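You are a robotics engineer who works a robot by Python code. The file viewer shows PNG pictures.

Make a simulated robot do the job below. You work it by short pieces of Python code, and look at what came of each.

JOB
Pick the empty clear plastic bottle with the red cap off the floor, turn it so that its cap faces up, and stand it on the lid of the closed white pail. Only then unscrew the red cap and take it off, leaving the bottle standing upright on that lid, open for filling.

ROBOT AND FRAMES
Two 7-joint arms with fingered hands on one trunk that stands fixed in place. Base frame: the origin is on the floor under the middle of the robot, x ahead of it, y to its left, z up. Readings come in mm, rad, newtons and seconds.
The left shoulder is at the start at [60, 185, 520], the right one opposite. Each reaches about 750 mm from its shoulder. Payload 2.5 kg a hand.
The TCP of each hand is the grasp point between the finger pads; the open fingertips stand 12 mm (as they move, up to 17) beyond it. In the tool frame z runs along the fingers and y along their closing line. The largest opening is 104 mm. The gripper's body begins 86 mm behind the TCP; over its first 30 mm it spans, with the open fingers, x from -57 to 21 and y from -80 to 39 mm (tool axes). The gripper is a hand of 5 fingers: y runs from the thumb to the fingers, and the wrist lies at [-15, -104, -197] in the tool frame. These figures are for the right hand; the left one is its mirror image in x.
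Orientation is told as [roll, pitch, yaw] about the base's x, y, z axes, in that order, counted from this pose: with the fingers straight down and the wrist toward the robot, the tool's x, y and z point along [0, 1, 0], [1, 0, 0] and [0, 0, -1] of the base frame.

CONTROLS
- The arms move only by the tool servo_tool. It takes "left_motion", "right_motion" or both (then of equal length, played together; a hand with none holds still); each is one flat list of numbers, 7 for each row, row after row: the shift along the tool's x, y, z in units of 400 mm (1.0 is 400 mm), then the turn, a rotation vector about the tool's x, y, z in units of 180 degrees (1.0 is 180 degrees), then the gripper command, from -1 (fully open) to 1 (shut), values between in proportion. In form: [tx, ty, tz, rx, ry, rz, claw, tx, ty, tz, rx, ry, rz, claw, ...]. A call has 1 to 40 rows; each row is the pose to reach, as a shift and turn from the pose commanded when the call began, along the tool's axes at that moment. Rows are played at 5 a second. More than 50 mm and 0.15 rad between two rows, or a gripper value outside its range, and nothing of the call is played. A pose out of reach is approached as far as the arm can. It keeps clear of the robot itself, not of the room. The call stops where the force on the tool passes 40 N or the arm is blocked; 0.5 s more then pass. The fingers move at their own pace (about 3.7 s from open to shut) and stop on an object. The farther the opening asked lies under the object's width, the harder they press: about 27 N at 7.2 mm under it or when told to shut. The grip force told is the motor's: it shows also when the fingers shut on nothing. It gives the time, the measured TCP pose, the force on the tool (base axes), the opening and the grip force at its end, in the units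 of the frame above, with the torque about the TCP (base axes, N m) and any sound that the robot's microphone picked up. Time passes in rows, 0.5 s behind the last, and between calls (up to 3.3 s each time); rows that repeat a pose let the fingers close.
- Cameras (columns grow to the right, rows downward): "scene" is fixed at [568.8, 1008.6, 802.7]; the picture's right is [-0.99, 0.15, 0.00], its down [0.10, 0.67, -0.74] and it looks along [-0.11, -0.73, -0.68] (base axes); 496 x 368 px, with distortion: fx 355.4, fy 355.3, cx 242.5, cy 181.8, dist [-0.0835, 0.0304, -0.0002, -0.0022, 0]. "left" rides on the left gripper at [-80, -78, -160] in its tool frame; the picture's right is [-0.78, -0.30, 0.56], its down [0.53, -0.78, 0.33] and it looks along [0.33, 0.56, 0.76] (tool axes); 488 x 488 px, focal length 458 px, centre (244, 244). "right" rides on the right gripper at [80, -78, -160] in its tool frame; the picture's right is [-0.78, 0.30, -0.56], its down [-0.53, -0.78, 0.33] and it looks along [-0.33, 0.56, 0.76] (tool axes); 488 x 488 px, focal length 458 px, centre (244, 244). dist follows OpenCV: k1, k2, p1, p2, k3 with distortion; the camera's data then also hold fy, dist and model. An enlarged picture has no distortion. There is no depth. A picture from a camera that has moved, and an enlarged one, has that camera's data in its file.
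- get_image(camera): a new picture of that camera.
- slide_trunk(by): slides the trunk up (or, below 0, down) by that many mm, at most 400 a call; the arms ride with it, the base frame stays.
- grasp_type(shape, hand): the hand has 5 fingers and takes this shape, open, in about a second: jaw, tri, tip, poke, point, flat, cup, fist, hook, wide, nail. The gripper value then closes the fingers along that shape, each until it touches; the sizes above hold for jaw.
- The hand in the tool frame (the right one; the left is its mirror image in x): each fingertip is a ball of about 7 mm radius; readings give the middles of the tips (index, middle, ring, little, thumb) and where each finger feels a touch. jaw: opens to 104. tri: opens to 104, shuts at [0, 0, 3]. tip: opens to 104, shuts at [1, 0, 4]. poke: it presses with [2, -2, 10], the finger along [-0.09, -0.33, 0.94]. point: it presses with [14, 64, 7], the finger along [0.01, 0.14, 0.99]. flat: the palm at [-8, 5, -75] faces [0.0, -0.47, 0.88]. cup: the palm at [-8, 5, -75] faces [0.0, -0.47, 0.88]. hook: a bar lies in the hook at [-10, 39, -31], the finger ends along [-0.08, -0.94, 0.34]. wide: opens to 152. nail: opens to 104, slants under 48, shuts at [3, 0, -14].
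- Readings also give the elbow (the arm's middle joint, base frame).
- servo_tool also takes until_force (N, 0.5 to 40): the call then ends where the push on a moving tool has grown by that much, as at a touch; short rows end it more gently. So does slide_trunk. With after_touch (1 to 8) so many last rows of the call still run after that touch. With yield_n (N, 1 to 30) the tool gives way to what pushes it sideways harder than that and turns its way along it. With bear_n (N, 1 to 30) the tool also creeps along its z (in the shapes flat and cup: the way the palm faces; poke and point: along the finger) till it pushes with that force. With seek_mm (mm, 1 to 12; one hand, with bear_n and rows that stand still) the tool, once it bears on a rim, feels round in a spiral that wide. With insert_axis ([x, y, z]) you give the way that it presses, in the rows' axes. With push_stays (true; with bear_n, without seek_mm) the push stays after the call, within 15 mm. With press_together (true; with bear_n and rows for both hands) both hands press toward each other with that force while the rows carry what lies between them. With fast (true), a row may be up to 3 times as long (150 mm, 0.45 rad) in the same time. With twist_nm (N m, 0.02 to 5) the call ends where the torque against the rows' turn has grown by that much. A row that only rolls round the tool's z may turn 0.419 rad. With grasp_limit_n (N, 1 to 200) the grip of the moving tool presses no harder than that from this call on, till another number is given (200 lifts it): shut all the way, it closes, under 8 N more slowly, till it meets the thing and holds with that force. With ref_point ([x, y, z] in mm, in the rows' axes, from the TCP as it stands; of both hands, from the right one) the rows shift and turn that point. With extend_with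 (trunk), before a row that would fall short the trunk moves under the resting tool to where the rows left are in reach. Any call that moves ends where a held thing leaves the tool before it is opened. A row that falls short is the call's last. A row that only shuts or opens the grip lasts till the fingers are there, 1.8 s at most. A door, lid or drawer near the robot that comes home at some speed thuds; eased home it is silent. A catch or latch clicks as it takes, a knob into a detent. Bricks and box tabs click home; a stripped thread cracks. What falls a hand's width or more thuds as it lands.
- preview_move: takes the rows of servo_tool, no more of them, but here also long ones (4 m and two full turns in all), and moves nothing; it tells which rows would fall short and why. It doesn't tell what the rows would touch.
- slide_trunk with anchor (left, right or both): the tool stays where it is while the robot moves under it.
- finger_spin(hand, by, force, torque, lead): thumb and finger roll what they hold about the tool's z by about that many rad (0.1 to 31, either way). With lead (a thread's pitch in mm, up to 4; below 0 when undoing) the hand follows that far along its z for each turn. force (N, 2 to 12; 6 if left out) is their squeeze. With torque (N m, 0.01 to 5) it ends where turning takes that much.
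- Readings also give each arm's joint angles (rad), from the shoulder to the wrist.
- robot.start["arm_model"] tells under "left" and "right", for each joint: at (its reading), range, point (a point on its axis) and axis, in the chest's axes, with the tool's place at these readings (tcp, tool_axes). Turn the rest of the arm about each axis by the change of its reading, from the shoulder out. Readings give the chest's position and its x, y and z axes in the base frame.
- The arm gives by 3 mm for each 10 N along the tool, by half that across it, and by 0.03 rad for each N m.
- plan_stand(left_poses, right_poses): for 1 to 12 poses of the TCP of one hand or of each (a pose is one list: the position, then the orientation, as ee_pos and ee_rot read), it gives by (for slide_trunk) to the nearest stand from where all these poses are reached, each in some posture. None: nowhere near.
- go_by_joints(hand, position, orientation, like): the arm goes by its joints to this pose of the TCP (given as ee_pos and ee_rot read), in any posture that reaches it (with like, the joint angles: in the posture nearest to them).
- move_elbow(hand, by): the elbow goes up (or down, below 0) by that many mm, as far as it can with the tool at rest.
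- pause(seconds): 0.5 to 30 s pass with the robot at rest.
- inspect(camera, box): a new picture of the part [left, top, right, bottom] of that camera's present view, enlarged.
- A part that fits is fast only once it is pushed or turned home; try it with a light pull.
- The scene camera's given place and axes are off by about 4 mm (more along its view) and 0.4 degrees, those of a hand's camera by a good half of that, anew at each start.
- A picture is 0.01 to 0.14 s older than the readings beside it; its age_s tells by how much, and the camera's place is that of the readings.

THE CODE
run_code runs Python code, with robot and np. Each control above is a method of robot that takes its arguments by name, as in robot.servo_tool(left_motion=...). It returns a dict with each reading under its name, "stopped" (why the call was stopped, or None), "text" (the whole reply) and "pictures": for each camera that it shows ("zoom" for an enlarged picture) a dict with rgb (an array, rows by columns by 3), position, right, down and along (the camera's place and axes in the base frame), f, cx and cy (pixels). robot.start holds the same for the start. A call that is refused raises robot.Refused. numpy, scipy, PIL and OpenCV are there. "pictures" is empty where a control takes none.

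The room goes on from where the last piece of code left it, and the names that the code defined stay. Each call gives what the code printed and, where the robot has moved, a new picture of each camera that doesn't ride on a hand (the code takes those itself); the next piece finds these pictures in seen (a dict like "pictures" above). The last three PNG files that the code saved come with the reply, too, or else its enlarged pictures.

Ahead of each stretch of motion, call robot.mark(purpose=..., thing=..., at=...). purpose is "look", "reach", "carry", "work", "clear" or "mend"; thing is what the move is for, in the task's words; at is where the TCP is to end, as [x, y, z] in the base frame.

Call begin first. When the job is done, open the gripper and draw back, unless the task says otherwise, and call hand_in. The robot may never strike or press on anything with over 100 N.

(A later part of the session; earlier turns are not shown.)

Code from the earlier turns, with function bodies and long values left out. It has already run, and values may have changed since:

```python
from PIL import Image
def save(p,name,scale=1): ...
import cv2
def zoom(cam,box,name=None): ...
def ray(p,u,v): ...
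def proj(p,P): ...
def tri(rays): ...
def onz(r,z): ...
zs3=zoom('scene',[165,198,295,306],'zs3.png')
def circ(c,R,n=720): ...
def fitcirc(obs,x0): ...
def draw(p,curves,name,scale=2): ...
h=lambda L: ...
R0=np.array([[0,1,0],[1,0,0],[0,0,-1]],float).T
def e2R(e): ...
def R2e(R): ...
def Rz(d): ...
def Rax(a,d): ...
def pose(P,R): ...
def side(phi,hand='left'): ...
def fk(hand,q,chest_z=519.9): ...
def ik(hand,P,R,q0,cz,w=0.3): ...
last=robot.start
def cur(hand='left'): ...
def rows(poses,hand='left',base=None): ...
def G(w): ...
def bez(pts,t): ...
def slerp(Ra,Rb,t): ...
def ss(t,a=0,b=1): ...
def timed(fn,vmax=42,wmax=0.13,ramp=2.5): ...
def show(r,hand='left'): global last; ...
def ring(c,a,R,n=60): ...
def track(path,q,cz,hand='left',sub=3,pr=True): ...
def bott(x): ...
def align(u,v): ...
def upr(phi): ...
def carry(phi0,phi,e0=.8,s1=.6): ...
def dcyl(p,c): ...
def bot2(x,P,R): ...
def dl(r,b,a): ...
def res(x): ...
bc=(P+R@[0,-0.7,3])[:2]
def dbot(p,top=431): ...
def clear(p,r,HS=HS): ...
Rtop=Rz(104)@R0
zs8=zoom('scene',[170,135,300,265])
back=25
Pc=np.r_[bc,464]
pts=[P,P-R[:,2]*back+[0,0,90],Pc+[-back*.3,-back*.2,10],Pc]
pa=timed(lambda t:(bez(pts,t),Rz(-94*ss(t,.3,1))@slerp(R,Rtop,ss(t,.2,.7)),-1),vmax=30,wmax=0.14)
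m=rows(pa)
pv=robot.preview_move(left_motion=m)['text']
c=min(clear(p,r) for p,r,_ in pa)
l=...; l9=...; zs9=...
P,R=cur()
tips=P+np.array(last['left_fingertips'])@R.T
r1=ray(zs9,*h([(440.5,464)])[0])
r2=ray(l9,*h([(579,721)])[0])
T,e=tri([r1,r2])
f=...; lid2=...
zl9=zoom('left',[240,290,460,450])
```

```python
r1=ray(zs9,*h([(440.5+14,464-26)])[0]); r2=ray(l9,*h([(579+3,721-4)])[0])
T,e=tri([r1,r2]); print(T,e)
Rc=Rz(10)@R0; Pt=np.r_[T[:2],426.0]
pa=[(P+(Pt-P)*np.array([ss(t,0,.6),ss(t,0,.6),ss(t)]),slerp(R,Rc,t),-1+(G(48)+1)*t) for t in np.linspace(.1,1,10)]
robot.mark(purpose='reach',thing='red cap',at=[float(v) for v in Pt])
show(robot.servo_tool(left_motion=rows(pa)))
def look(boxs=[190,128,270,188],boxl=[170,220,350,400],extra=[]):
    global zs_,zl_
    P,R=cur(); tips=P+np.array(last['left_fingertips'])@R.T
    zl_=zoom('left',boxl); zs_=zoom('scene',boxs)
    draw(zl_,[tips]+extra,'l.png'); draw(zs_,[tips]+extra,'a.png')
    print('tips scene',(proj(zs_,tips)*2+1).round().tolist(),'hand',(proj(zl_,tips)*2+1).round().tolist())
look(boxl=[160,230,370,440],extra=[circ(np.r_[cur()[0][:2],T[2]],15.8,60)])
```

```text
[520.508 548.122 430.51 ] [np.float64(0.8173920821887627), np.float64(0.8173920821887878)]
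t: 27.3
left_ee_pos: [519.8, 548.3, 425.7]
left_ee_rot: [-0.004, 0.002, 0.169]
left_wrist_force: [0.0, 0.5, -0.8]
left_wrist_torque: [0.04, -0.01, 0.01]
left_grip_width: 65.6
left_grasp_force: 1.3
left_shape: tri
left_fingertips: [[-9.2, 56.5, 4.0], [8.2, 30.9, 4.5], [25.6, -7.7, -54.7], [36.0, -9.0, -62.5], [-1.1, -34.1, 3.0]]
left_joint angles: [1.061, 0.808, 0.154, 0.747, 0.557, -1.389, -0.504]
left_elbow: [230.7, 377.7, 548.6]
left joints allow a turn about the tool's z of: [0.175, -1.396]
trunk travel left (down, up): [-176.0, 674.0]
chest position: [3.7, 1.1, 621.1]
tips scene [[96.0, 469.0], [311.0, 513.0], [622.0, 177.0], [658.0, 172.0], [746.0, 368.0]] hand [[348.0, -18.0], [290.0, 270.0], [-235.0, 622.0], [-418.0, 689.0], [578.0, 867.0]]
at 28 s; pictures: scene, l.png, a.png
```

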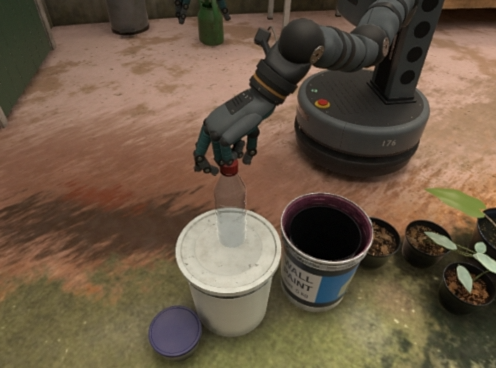

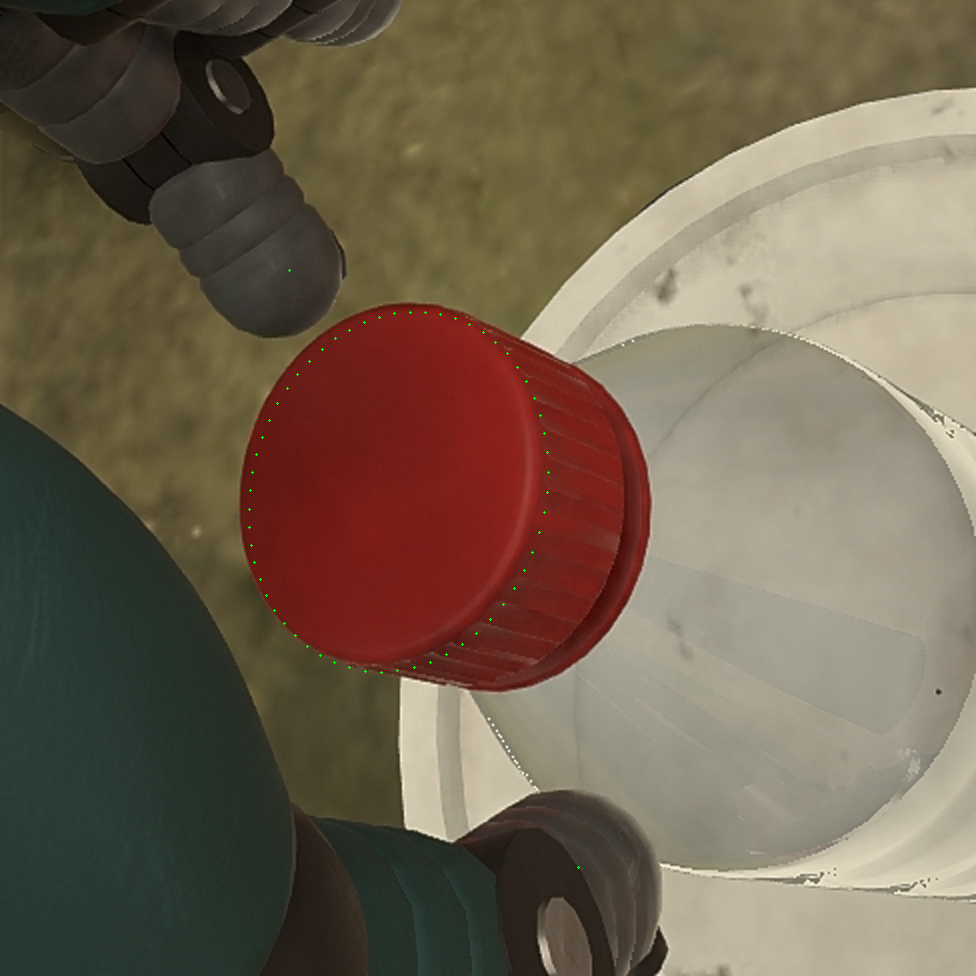

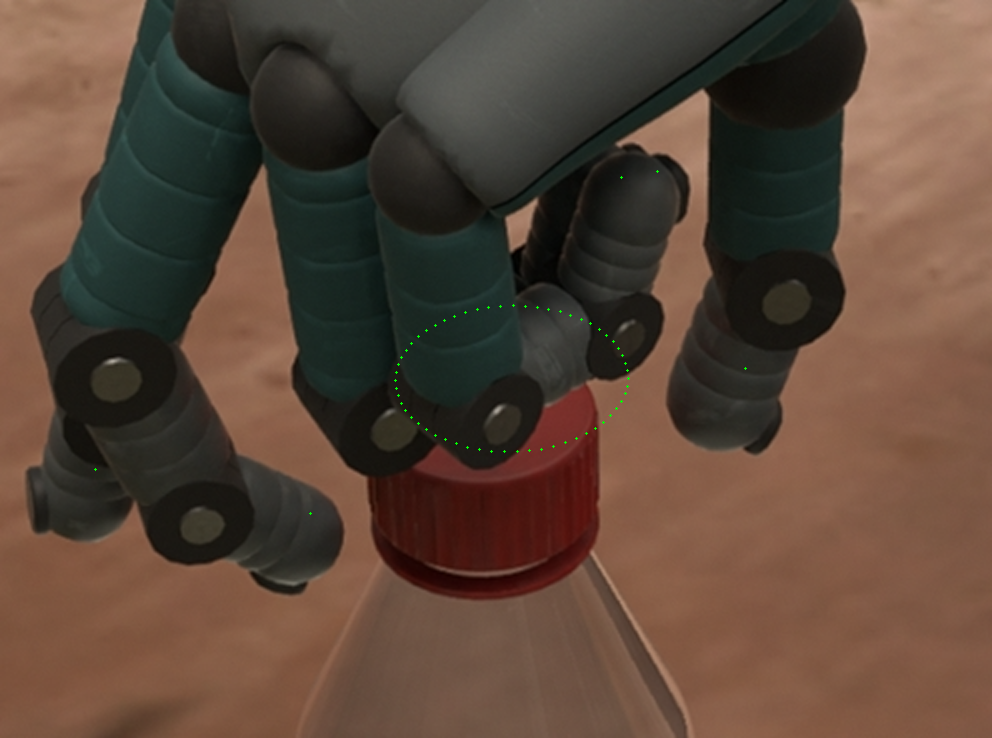

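```python
r=robot.get_image(camera='left'); print(r['text']); save(r['pictures']['left'],'l.png',2)
save(zoom('left',[110,140,270,300]),'b.png',2)
save(zoom('scene',[180,95,290,185]),'a.png',2)
```

```text
taken
at 28 s; pictures: l.png, b.png, a.png
```

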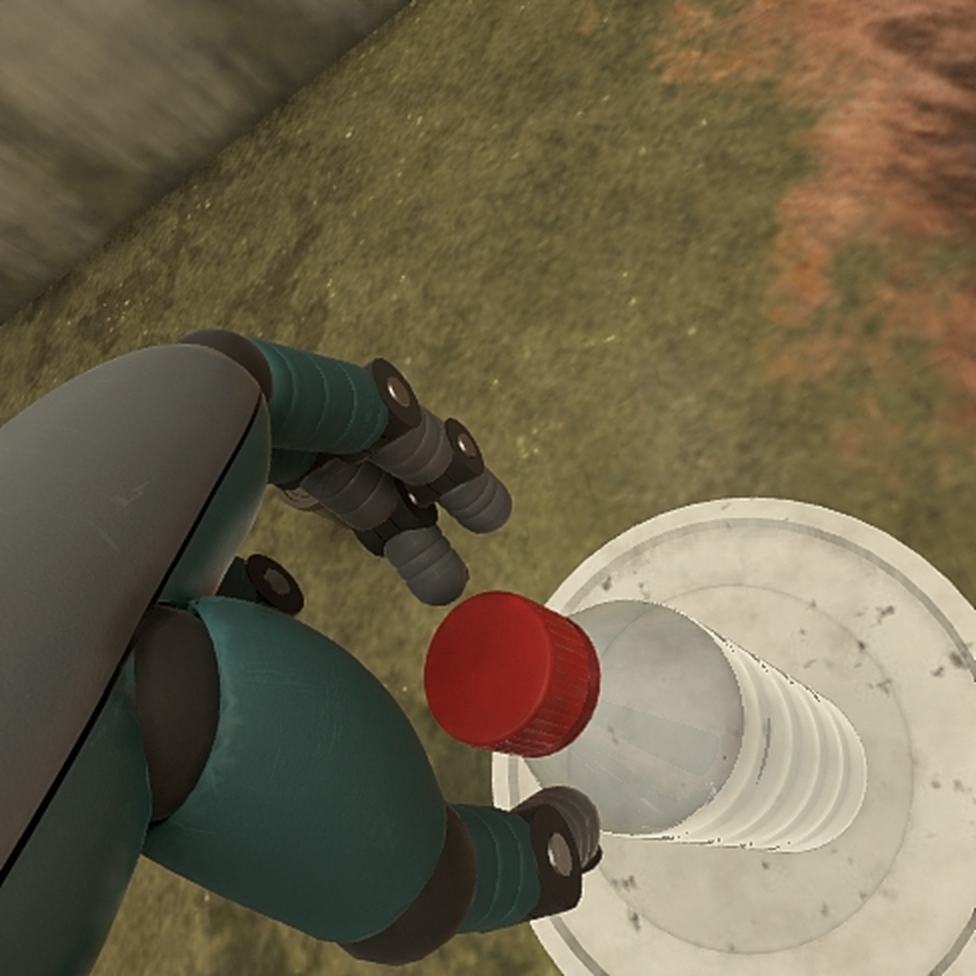

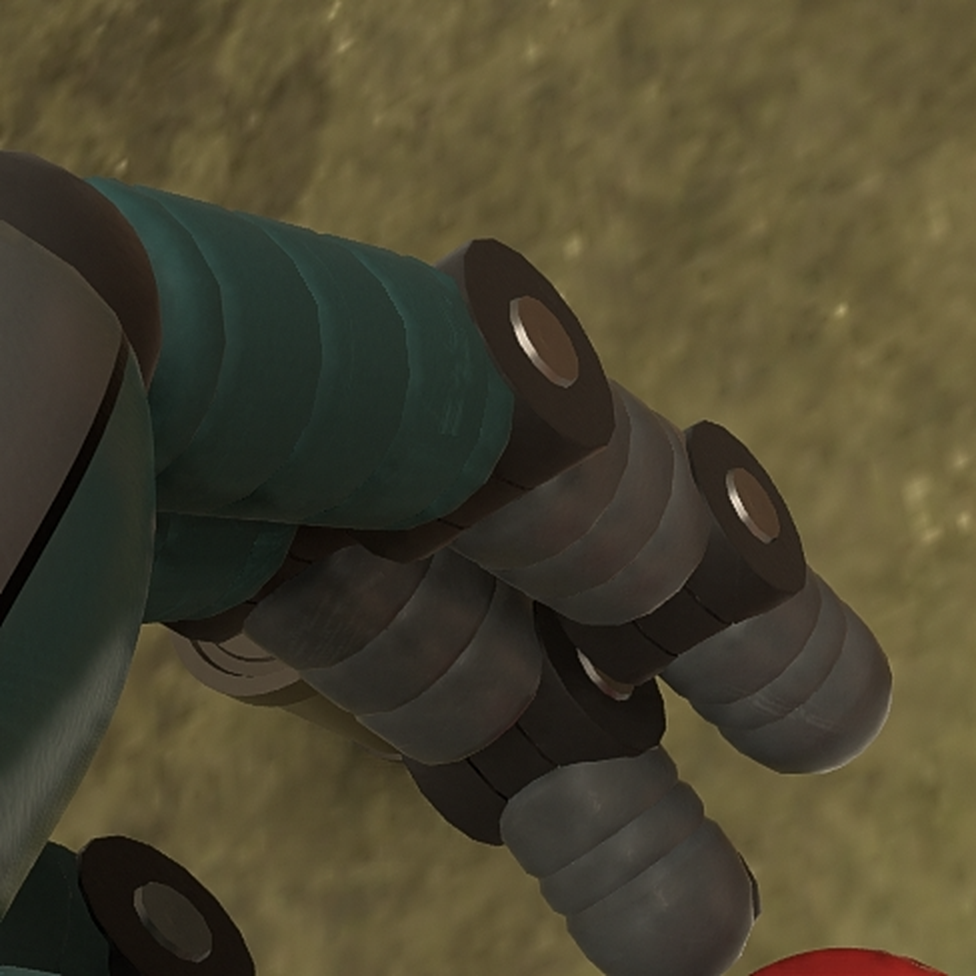

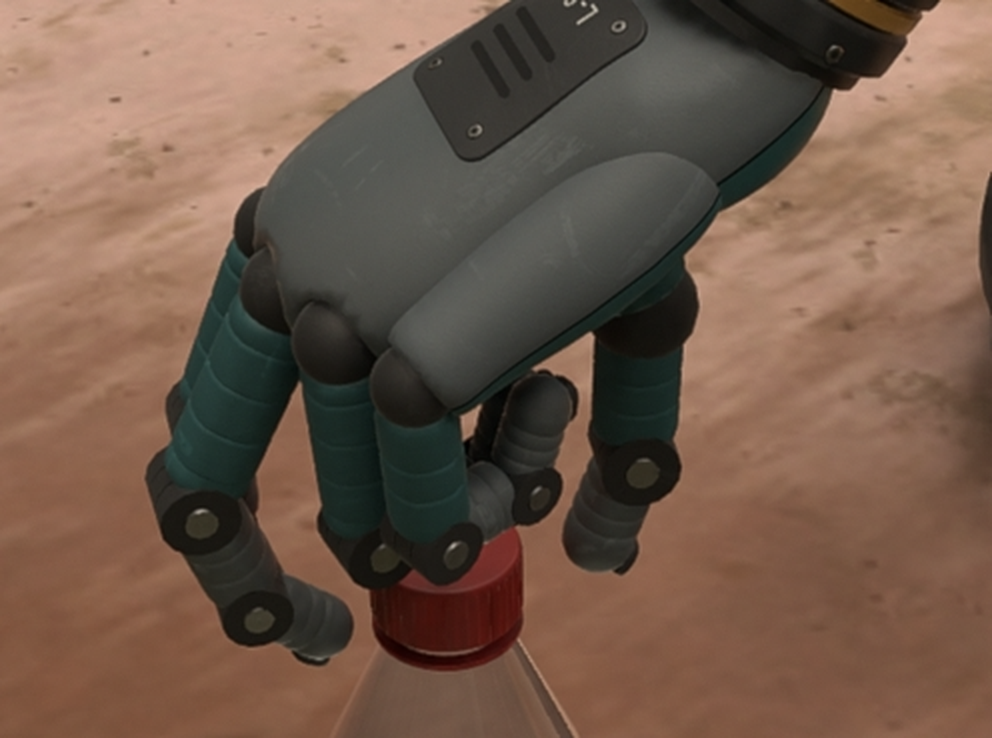

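```python
robot.mark(purpose='reach',thing='red cap',at=[float(v) for v in Pt])
show(robot.servo_tool(left_motion=[0,0,0,0,0,0,G(38)]*5))
look(boxl=[160,230,370,440],extra=[circ(np.r_[cur()[0][:2],T[2]],15.8,60)])
```

```text
t: 29.9
left_ee_pos: [519.8, 548.4, 425.9]
left_ee_rot: [-0.004, 0.002, 0.169]
left_wrist_force: [0.7, -0.2, -0.7]
left_mean force: [0.03, -0.02, -0.13]
left_wrist_torque: [0.01, -0.01, -0.01]
left_grip_width: 38.9
left_grasp_force: 0.0
left_shape: tri
left_fingertips: [[-9.7, 26.0, 4.0], [7.9, 26.2, 4.3], [25.0, -7.5, -56.0], [36.2, -8.8, -60.7], [-0.2, -27.8, 3.0]]
left_joint angles: [1.063, 0.808, 0.152, 0.745, 0.557, -1.389, -0.504]
left_elbow: [230.7, 377.7, 548.6]
left joints allow a turn about the tool's z of: [0.175, -1.396]
trunk travel left (down, up): [-176.0, 674.0]
chest position: [3.7, 1.1, 621.1]
tips scene [[312.0, 422.0], [344.0, 503.0], [619.0, 165.0], [657.0, 184.0], [705.0, 380.0]] hand [[441.0, 218.0], [303.0, 308.0], [-244.0, 613.0], [-399.0, 691.0], [543.0, 798.0]]
at 30 s; pictures: scene, l.png, a.png
```

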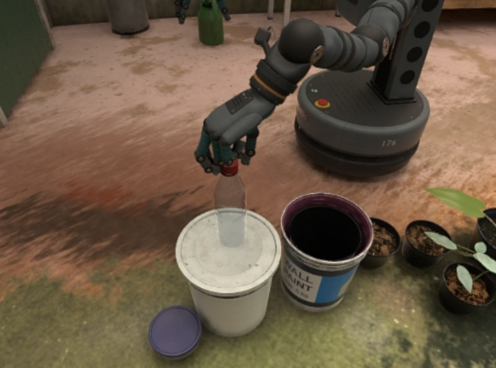

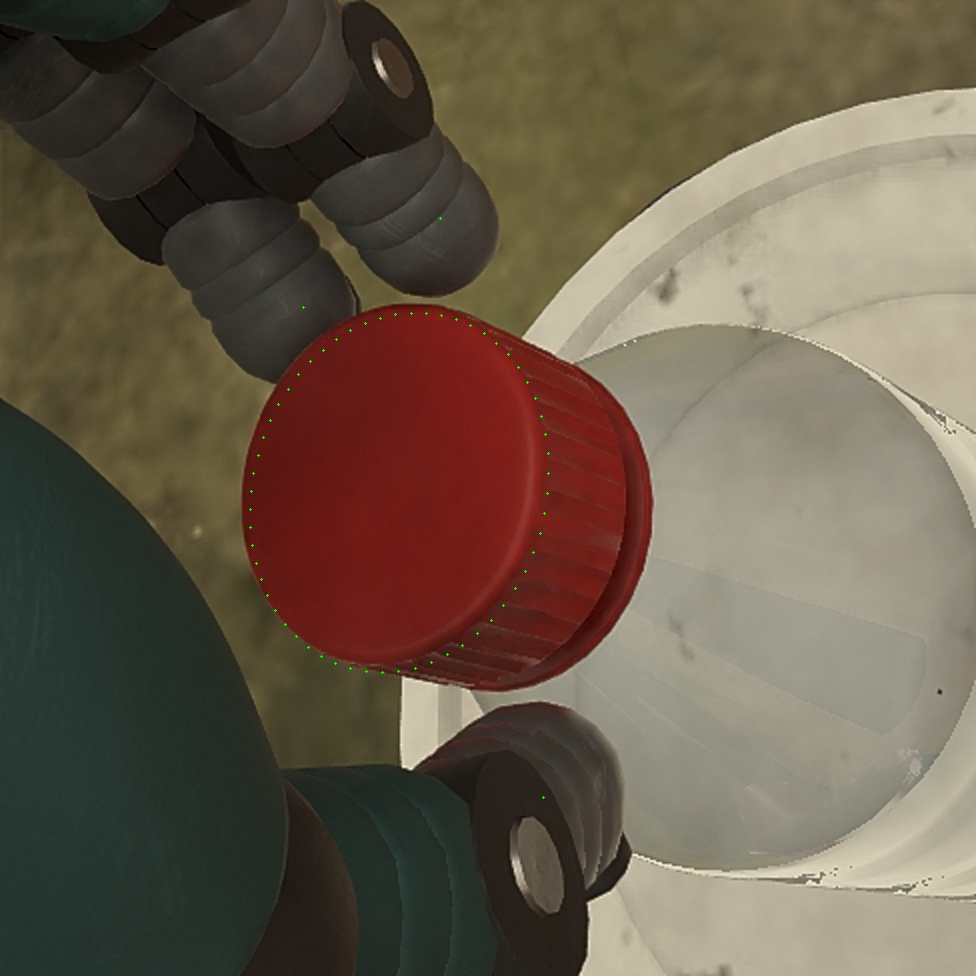

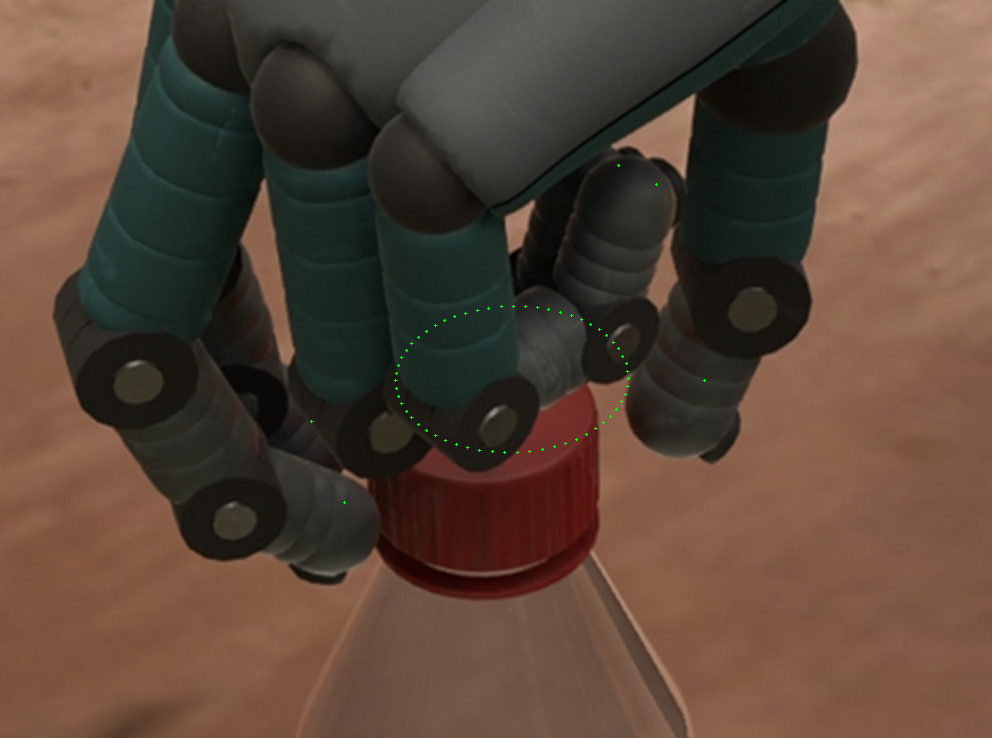

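```python
robot.mark(purpose='work',thing='red cap',at=[521.,549.,426.])
show(robot.servo_tool(left_motion=[0.7/400,0.9/400,0,0,0,0,1]*3,grasp_limit_n=200))
zA=zoom('left',[225,300,305,380]); save(zA,'b.png',2)
look(boxs=[170,140,300,256],boxl=[190,240,438,488])
```

```text
t: 31.0
left_ee_pos: [521.9, 550.1, 426.2]
left_ee_rot: [-0.004, 0.002, 0.169]
left_wrist_force: [-0.1, -0.6, 0.2]
left_mean force: [0.26, 0.03, 0.38]
left_wrist_torque: [0.0, -0.02, -0.02]
left_grip_width: 24.2
left_grasp_force: 23.4
left_shape: tri
left_fingertips: [[-9.2, 17.5, 4.4], [8.8, 17.7, 3.9], [24.9, -7.4, -56.3], [36.6, -8.1, -62.2], [-0.4, -21.8, 3.1]]
left_touch: [[-7.3, 13.0, 4.1], [6.4, 13.1, 4.1], -, -, [-0.1, -16.2, 3.1]]
left_joint angles: [1.075, 0.808, 0.147, 0.728, 0.553, -1.382, -0.511]
left_elbow: [231.5, 383.4, 551.0]
left joints allow a turn about the tool's z of: [0.175, -1.396]
trunk travel left (down, up): [-176.0, 674.0]
chest position: [3.7, 1.1, 621.1]
tips scene [[394.0, 142.0], [411.0, 183.0], [519.0, 13.0], [537.0, 20.0], [544.0, 129.0]] hand [[261.0, 189.0], [135.0, 265.0], [-350.0, 449.0], [-499.0, 510.0], [307.0, 554.0]]
at 31 s; pictures: scene, b.png, l.png, a.png
```

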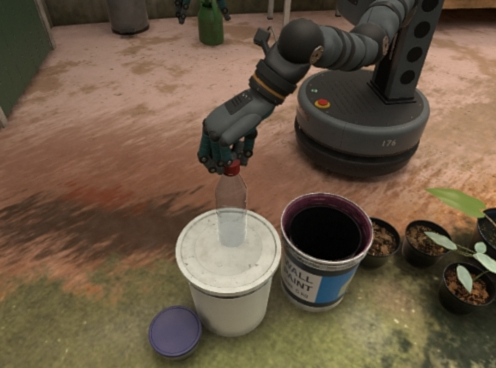

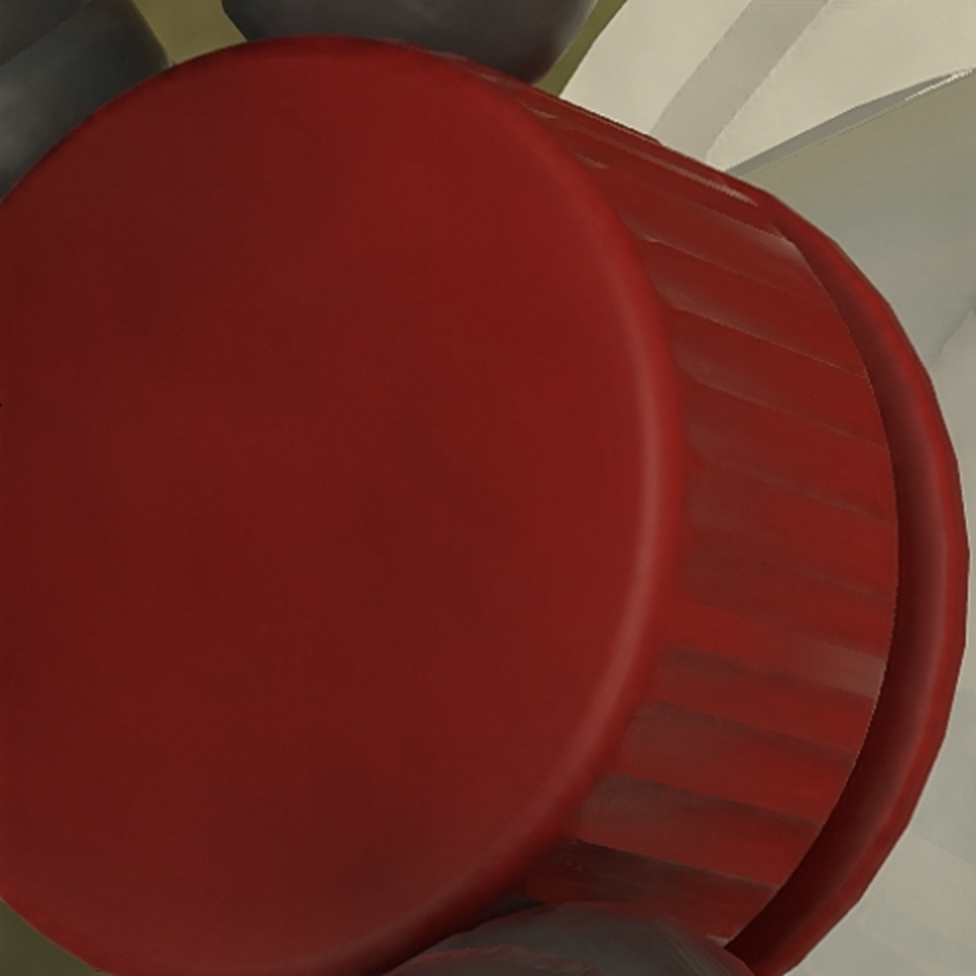

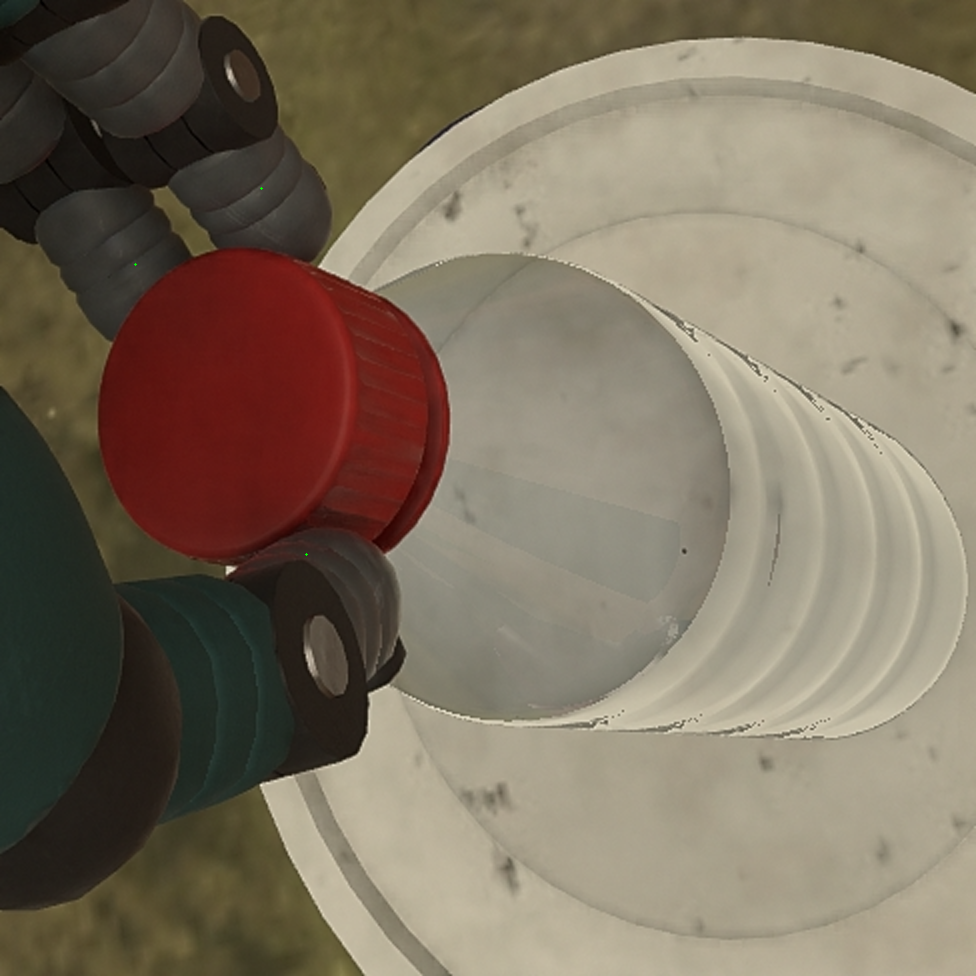

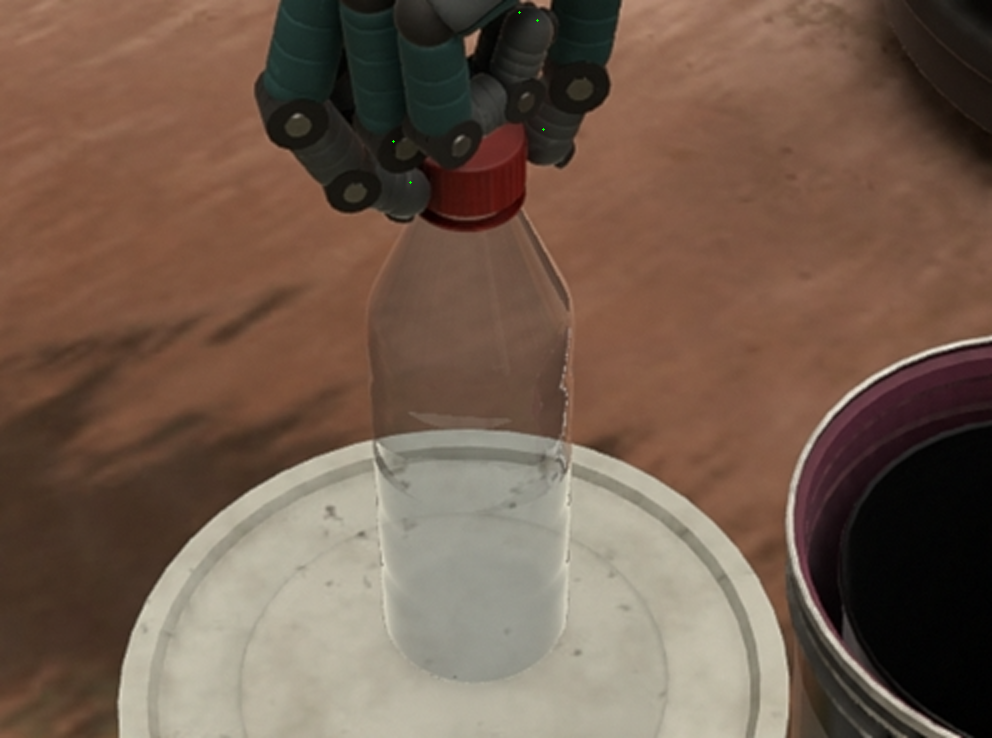

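```python
print(onz(ray(zs_,*h([(472,205)])[0]),407), onz(ray(zs8,*h([(463,205)])[0]),407))
show(robot.servo_tool(left_motion=[0,0,0,0,0,0,1]*6,bear_n=20,push_stays=True))
zB=zoom('left',[235,300,315,380]); save(zB,'b.png',2)
look(boxs=[170,140,300,256],boxl=[190,240,438,488])
```

```text
[521.372 555.522 407.   ] [524.544 552.258 407.   ]
t: 32.4
left_ee_pos: [521.5, 550.2, 424.3]
left_ee_rot: [-0.003, -0.015, 0.181]
left_wrist_force: [-1.5, -0.1, 19.6]
left_mean force: [-1.62, 0.02, 14.07]
left_still pressing with: 20
left_wrist_torque: [-0.05, 0.13, 0.03]
left_grip_width: 20.3
left_grasp_force: 26.7
left_shape: tri
left_fingertips: [[-9.7, 16.6, 4.1], [10.2, 16.7, 3.3], [25.1, -4.7, -65.0], [36.5, -5.4, -69.5], [0.6, -20.7, 1.1]]
left_touch: [[-8.0, 11.5, 3.7], [8.5, 12.8, 3.0], -, -, [1.0, -16.5, 2.2]]
left_joint angles: [1.054, 0.806, 0.159, 0.728, 0.559, -1.353, -0.506]
left_elbow: [226.7, 384.0, 546.6]
left joints allow a turn about the tool's z of: [0.175, -1.396]
trunk travel left (down, up): [-176.0, 674.0]
chest position: [0.7, 0.2, 620.5]
tips scene [[398.0, 145.0], [418.0, 189.0], [516.0, -9.0], [534.0, 2.0], [542.0, 132.0]] hand [[279.0, 198.0], [138.0, 283.0], [-424.0, 413.0], [-561.0, 476.0], [300.0, 553.0]]
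at 32 s; pictures: scene, b.png, l.png, a.png
```

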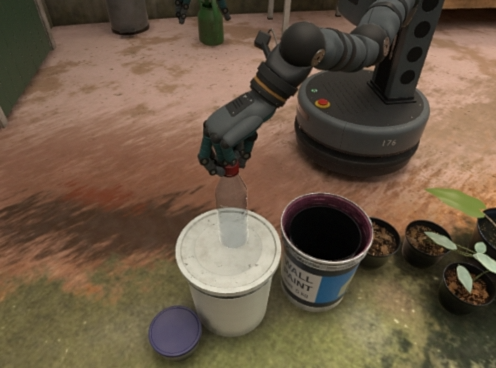

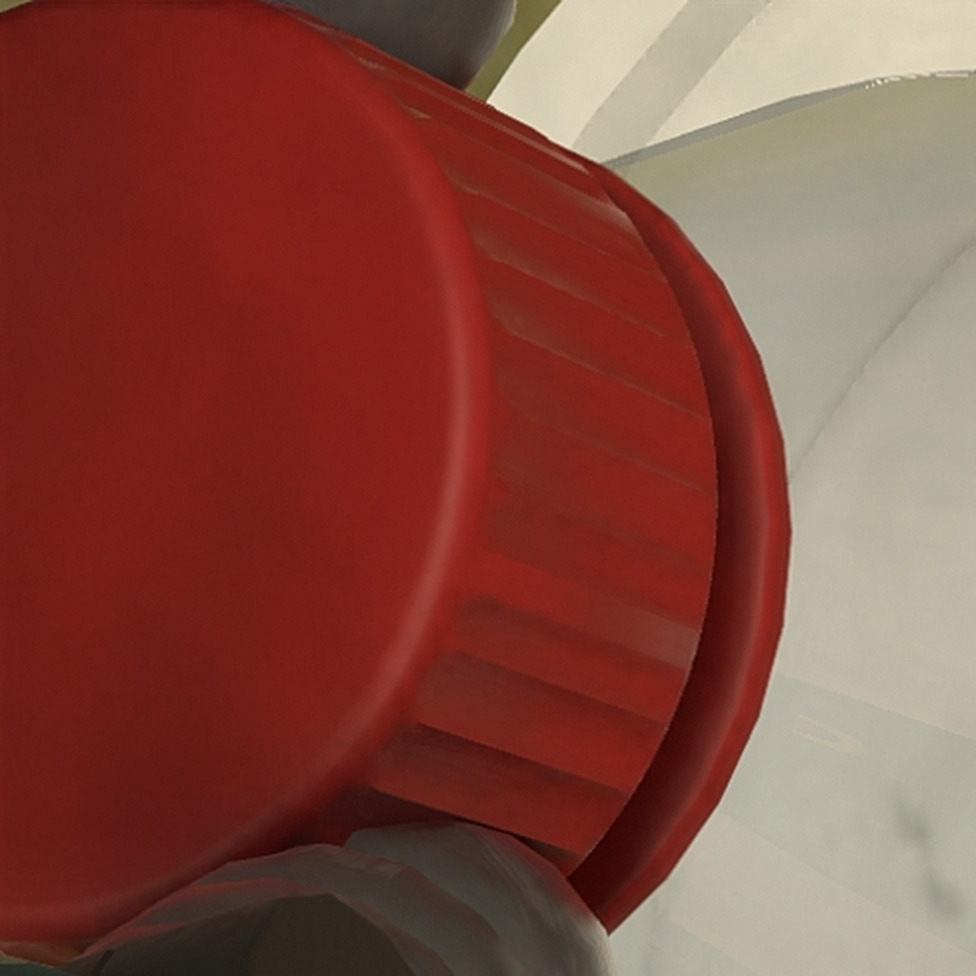

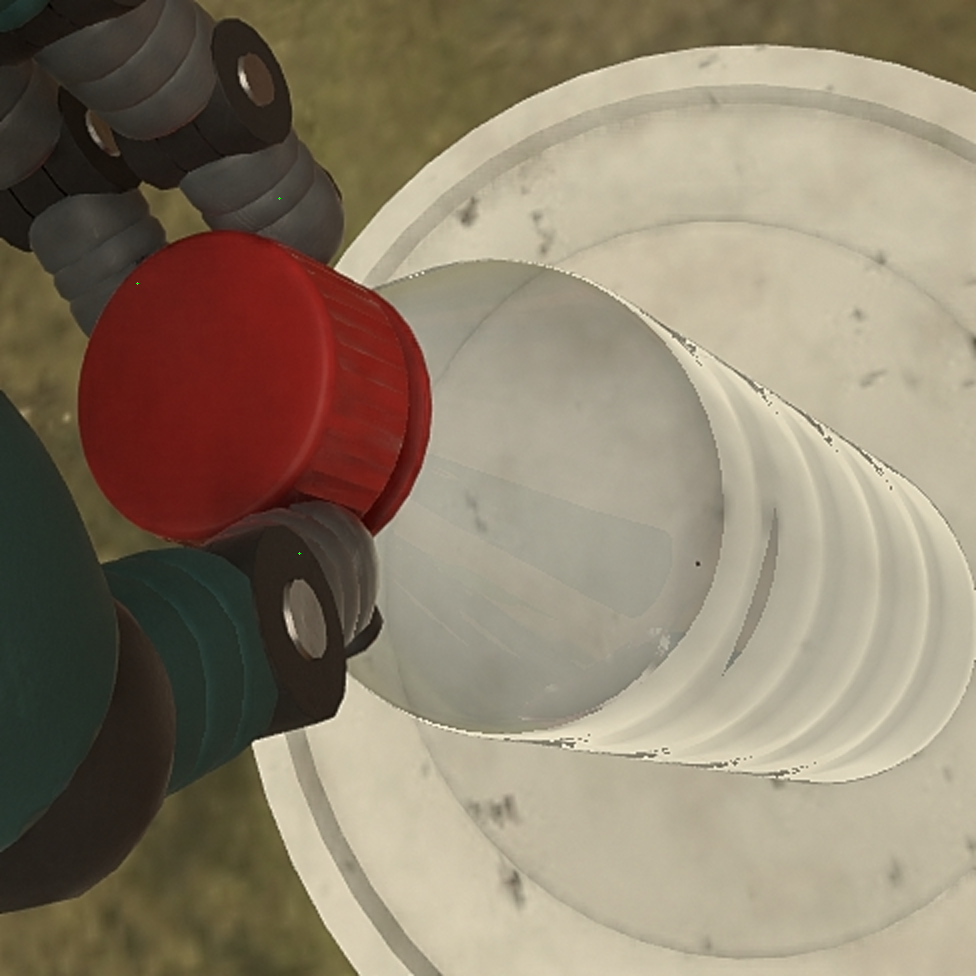

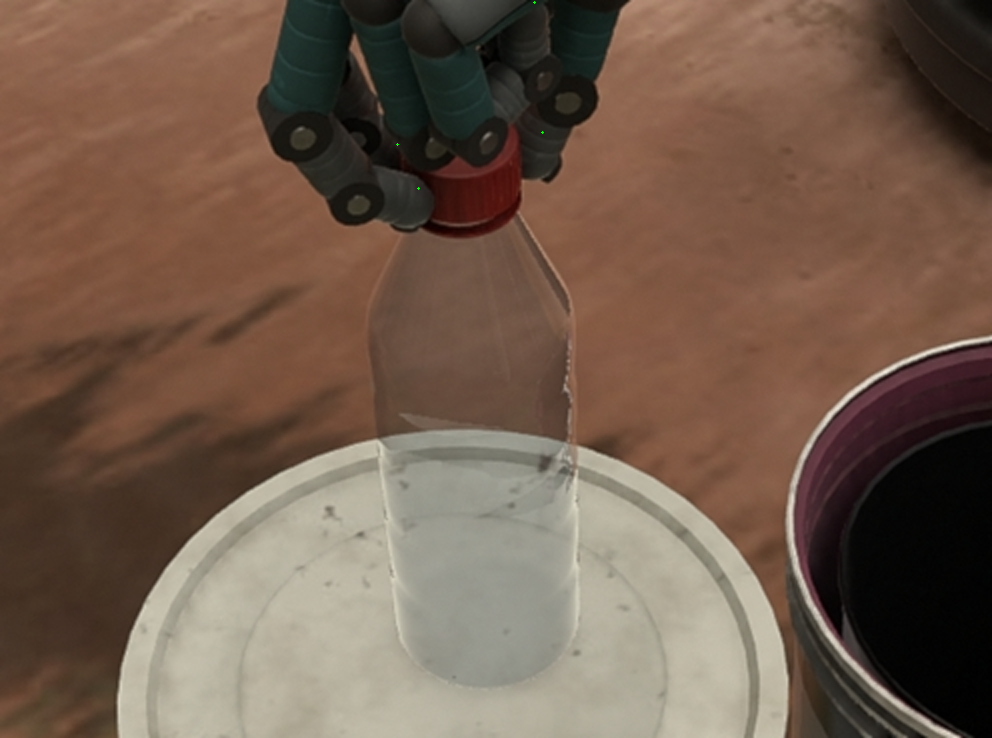

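```python
def turnrows(deg,n,g=1): 
    m=[]
    for i in range(1,n+1): m+=[0,0,0,0,0,-deg*i/n/180,g]
    return m
print(robot.preview_move(left_motion=turnrows(70,10))['text'])
robot.mark(purpose='work',thing='red cap',at=[521.,550.,424.])
show(robot.servo_tool(left_motion=turnrows(25,5),bear_n=20,push_stays=True,ref_point=[0,-1,0]))
zC=zoom('left',[235,300,315,380]); save(zC,'b.png',2)
look(boxs=[170,140,300,256],boxl=[190,240,438,488])
```

```text
every row is in reach
left fingertips at the last pose, as now bent (base frame): [[534.0, 563.0, 407.0], [515.0, 567.0, 408.0], [496.0, 548.0, 476.0], [484.0, 549.0, 481.0], [517.0, 528.0, 409.0]]
t: 33.8
left_ee_pos: [524.0, 548.9, 422.8]
left_ee_rot: [-0.006, -0.023, 0.608]
left_wrist_force: [0.5, -0.9, 19.1]
left_still pressing with: 20
left_wrist_torque: [0.04, 0.01, -0.08]
left_grip_width: 20.0
left_grasp_force: 27.2
left_shape: tri
left_fingertips: [[-11.2, 13.4, 3.4], [8.9, 17.9, 4.2], [25.1, -4.7, -65.0], [36.5, -5.4, -69.5], [5.0, -20.0, 2.7]]
left_touch: [[-8.3, 11.0, 2.5], [8.4, 13.3, 3.1], -, -, [3.7, -15.7, 2.6]]
left_joint angles: [0.92, 0.749, 0.152, 0.979, 0.304, -1.377, 0.049]
left_elbow: [227.3, 371.2, 520.1]
left joints allow a turn about the tool's z of: [0.524, -1.047]
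trunk travel left (down, up): [-176.0, 674.0]
chest position: [1.1, 0.1, 620.5]
tips scene [[392.0, 156.0], [429.0, 202.0], [540.0, -24.0], [576.0, -21.0], [526.0, 130.0]] hand [[295.0, 203.0], [148.0, 259.0], [-417.0, 395.0], [-553.0, 458.0], [271.0, 552.0]]
at 34 s; pictures: scene, b.png, l.png, a.png
```

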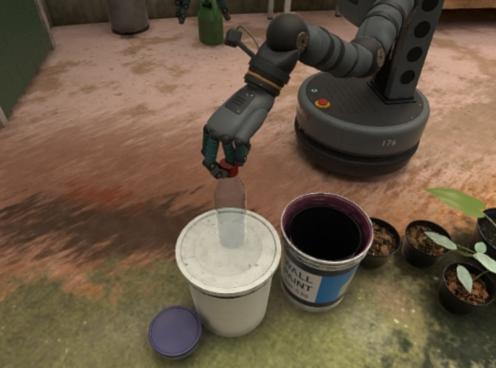

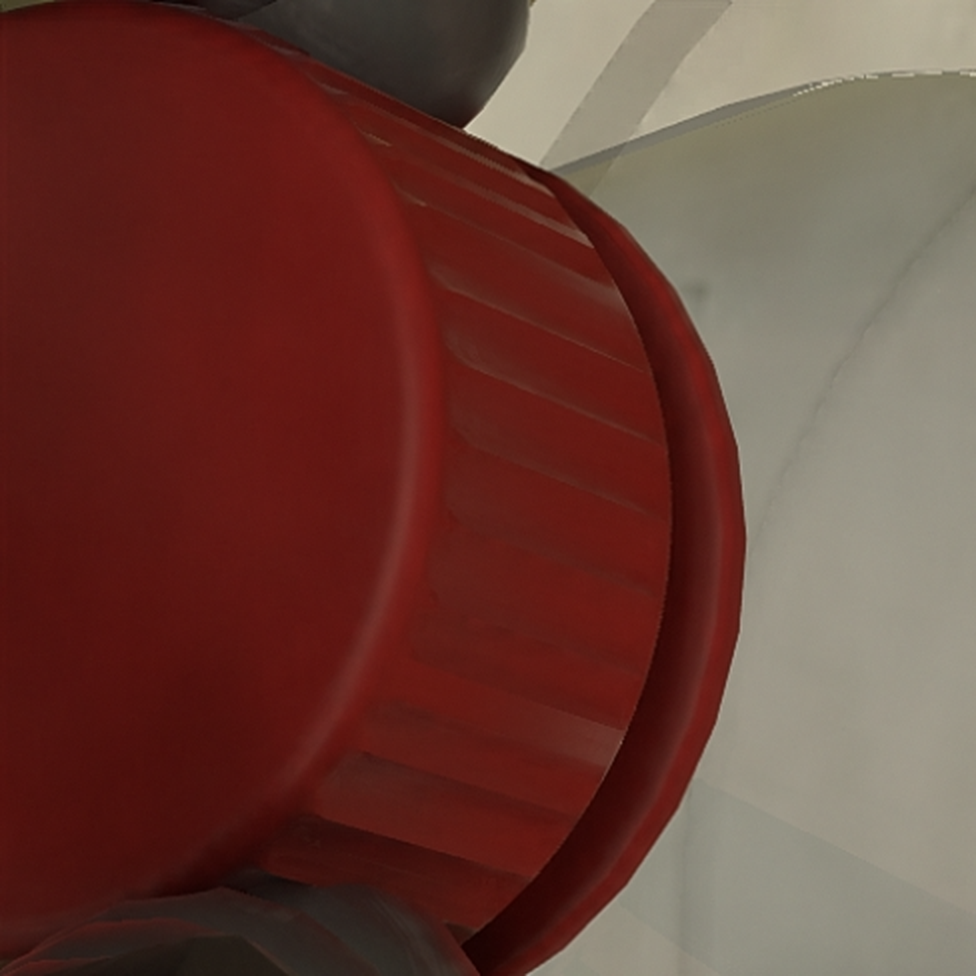

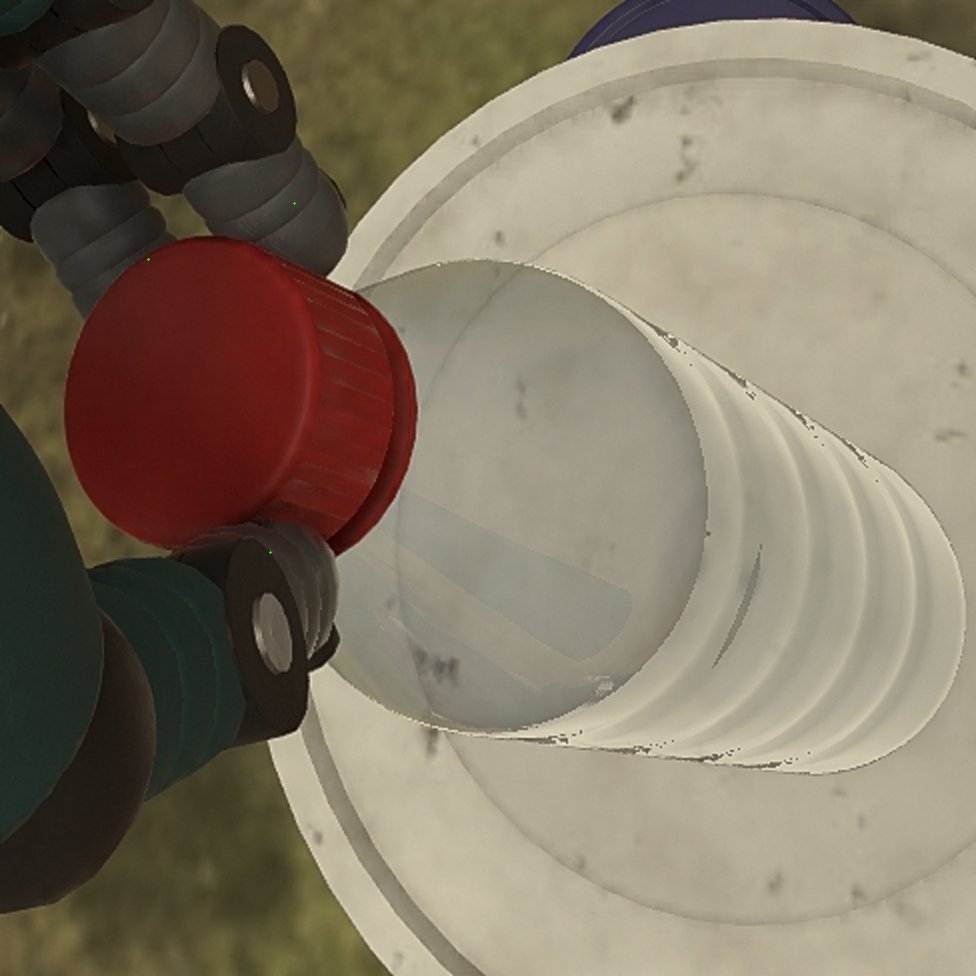

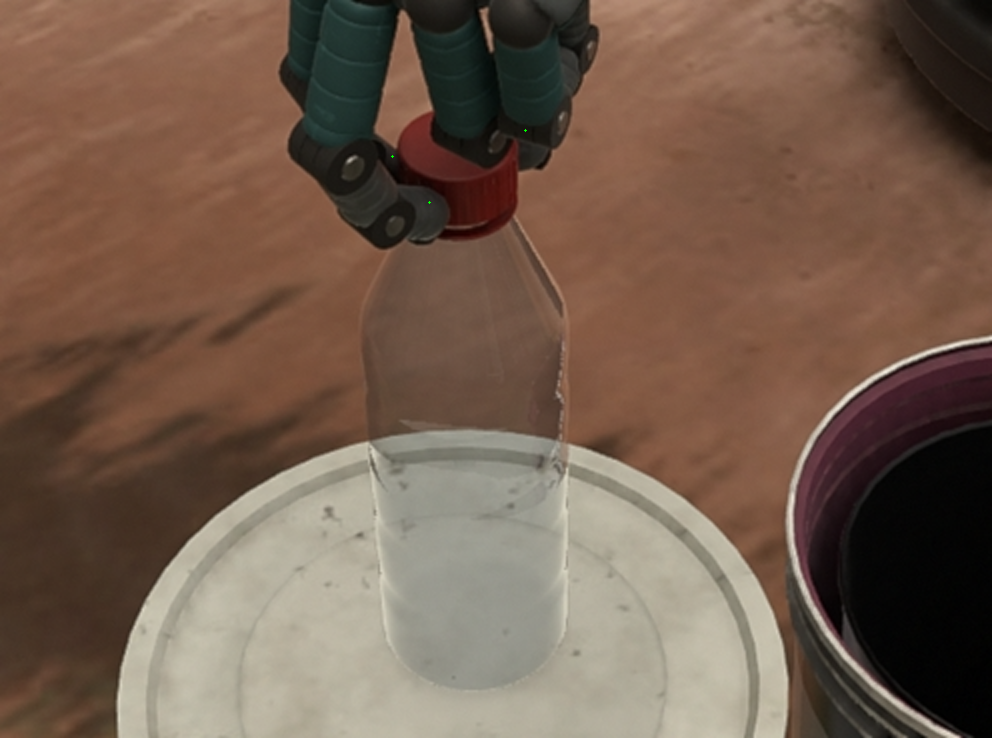

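```python
def enh(p):
    im=p['rgb'].astype(float); g=im[...,0]*0.5+im[...,1]*1.5
    g=cv2.GaussianBlur(g,(0,0),0.8); red=(im[...,0]>1.8*im[...,1])
    lo,hi=np.percentile(g[red],[1,99.5]); return np.clip((g-lo)/(hi-lo)*255,0,255).astype(np.uint8)
Image.fromarray(np.hstack([enh(zB),enh(zC)])).resize((1952,976),Image.BICUBIC).save('a.png')
def outline(p,r0=110,r1=440):
    im=p['rgb'].astype(float); g=im[...,1]; out=[]
    for v in range(r0,r1):
        red=np.where(im[v,:,0]>1.8*im[v,:,1])[0]; u=red.max()
        lo=g[v,u-5:u-3].mean(); hi=g[v,u+5:u+8].mean()
        out.append((u+4.5-np.clip((g[v,u-3:u+5]-lo)/(hi-lo),-.2,1.2).sum(),v))
    return np.array(out)
import matplotlib; matplotlib.use('Agg')
```

```text
Traceback (most recent call last):
  File "code36", line 14, in <module>
    import matplotlib; matplotlib.use('Agg')
    ^^^^^^^^^^^^^^^^^
ModuleNotFoundError: No module named 'matplotlib'
at 34 s; pictures: a.png
```

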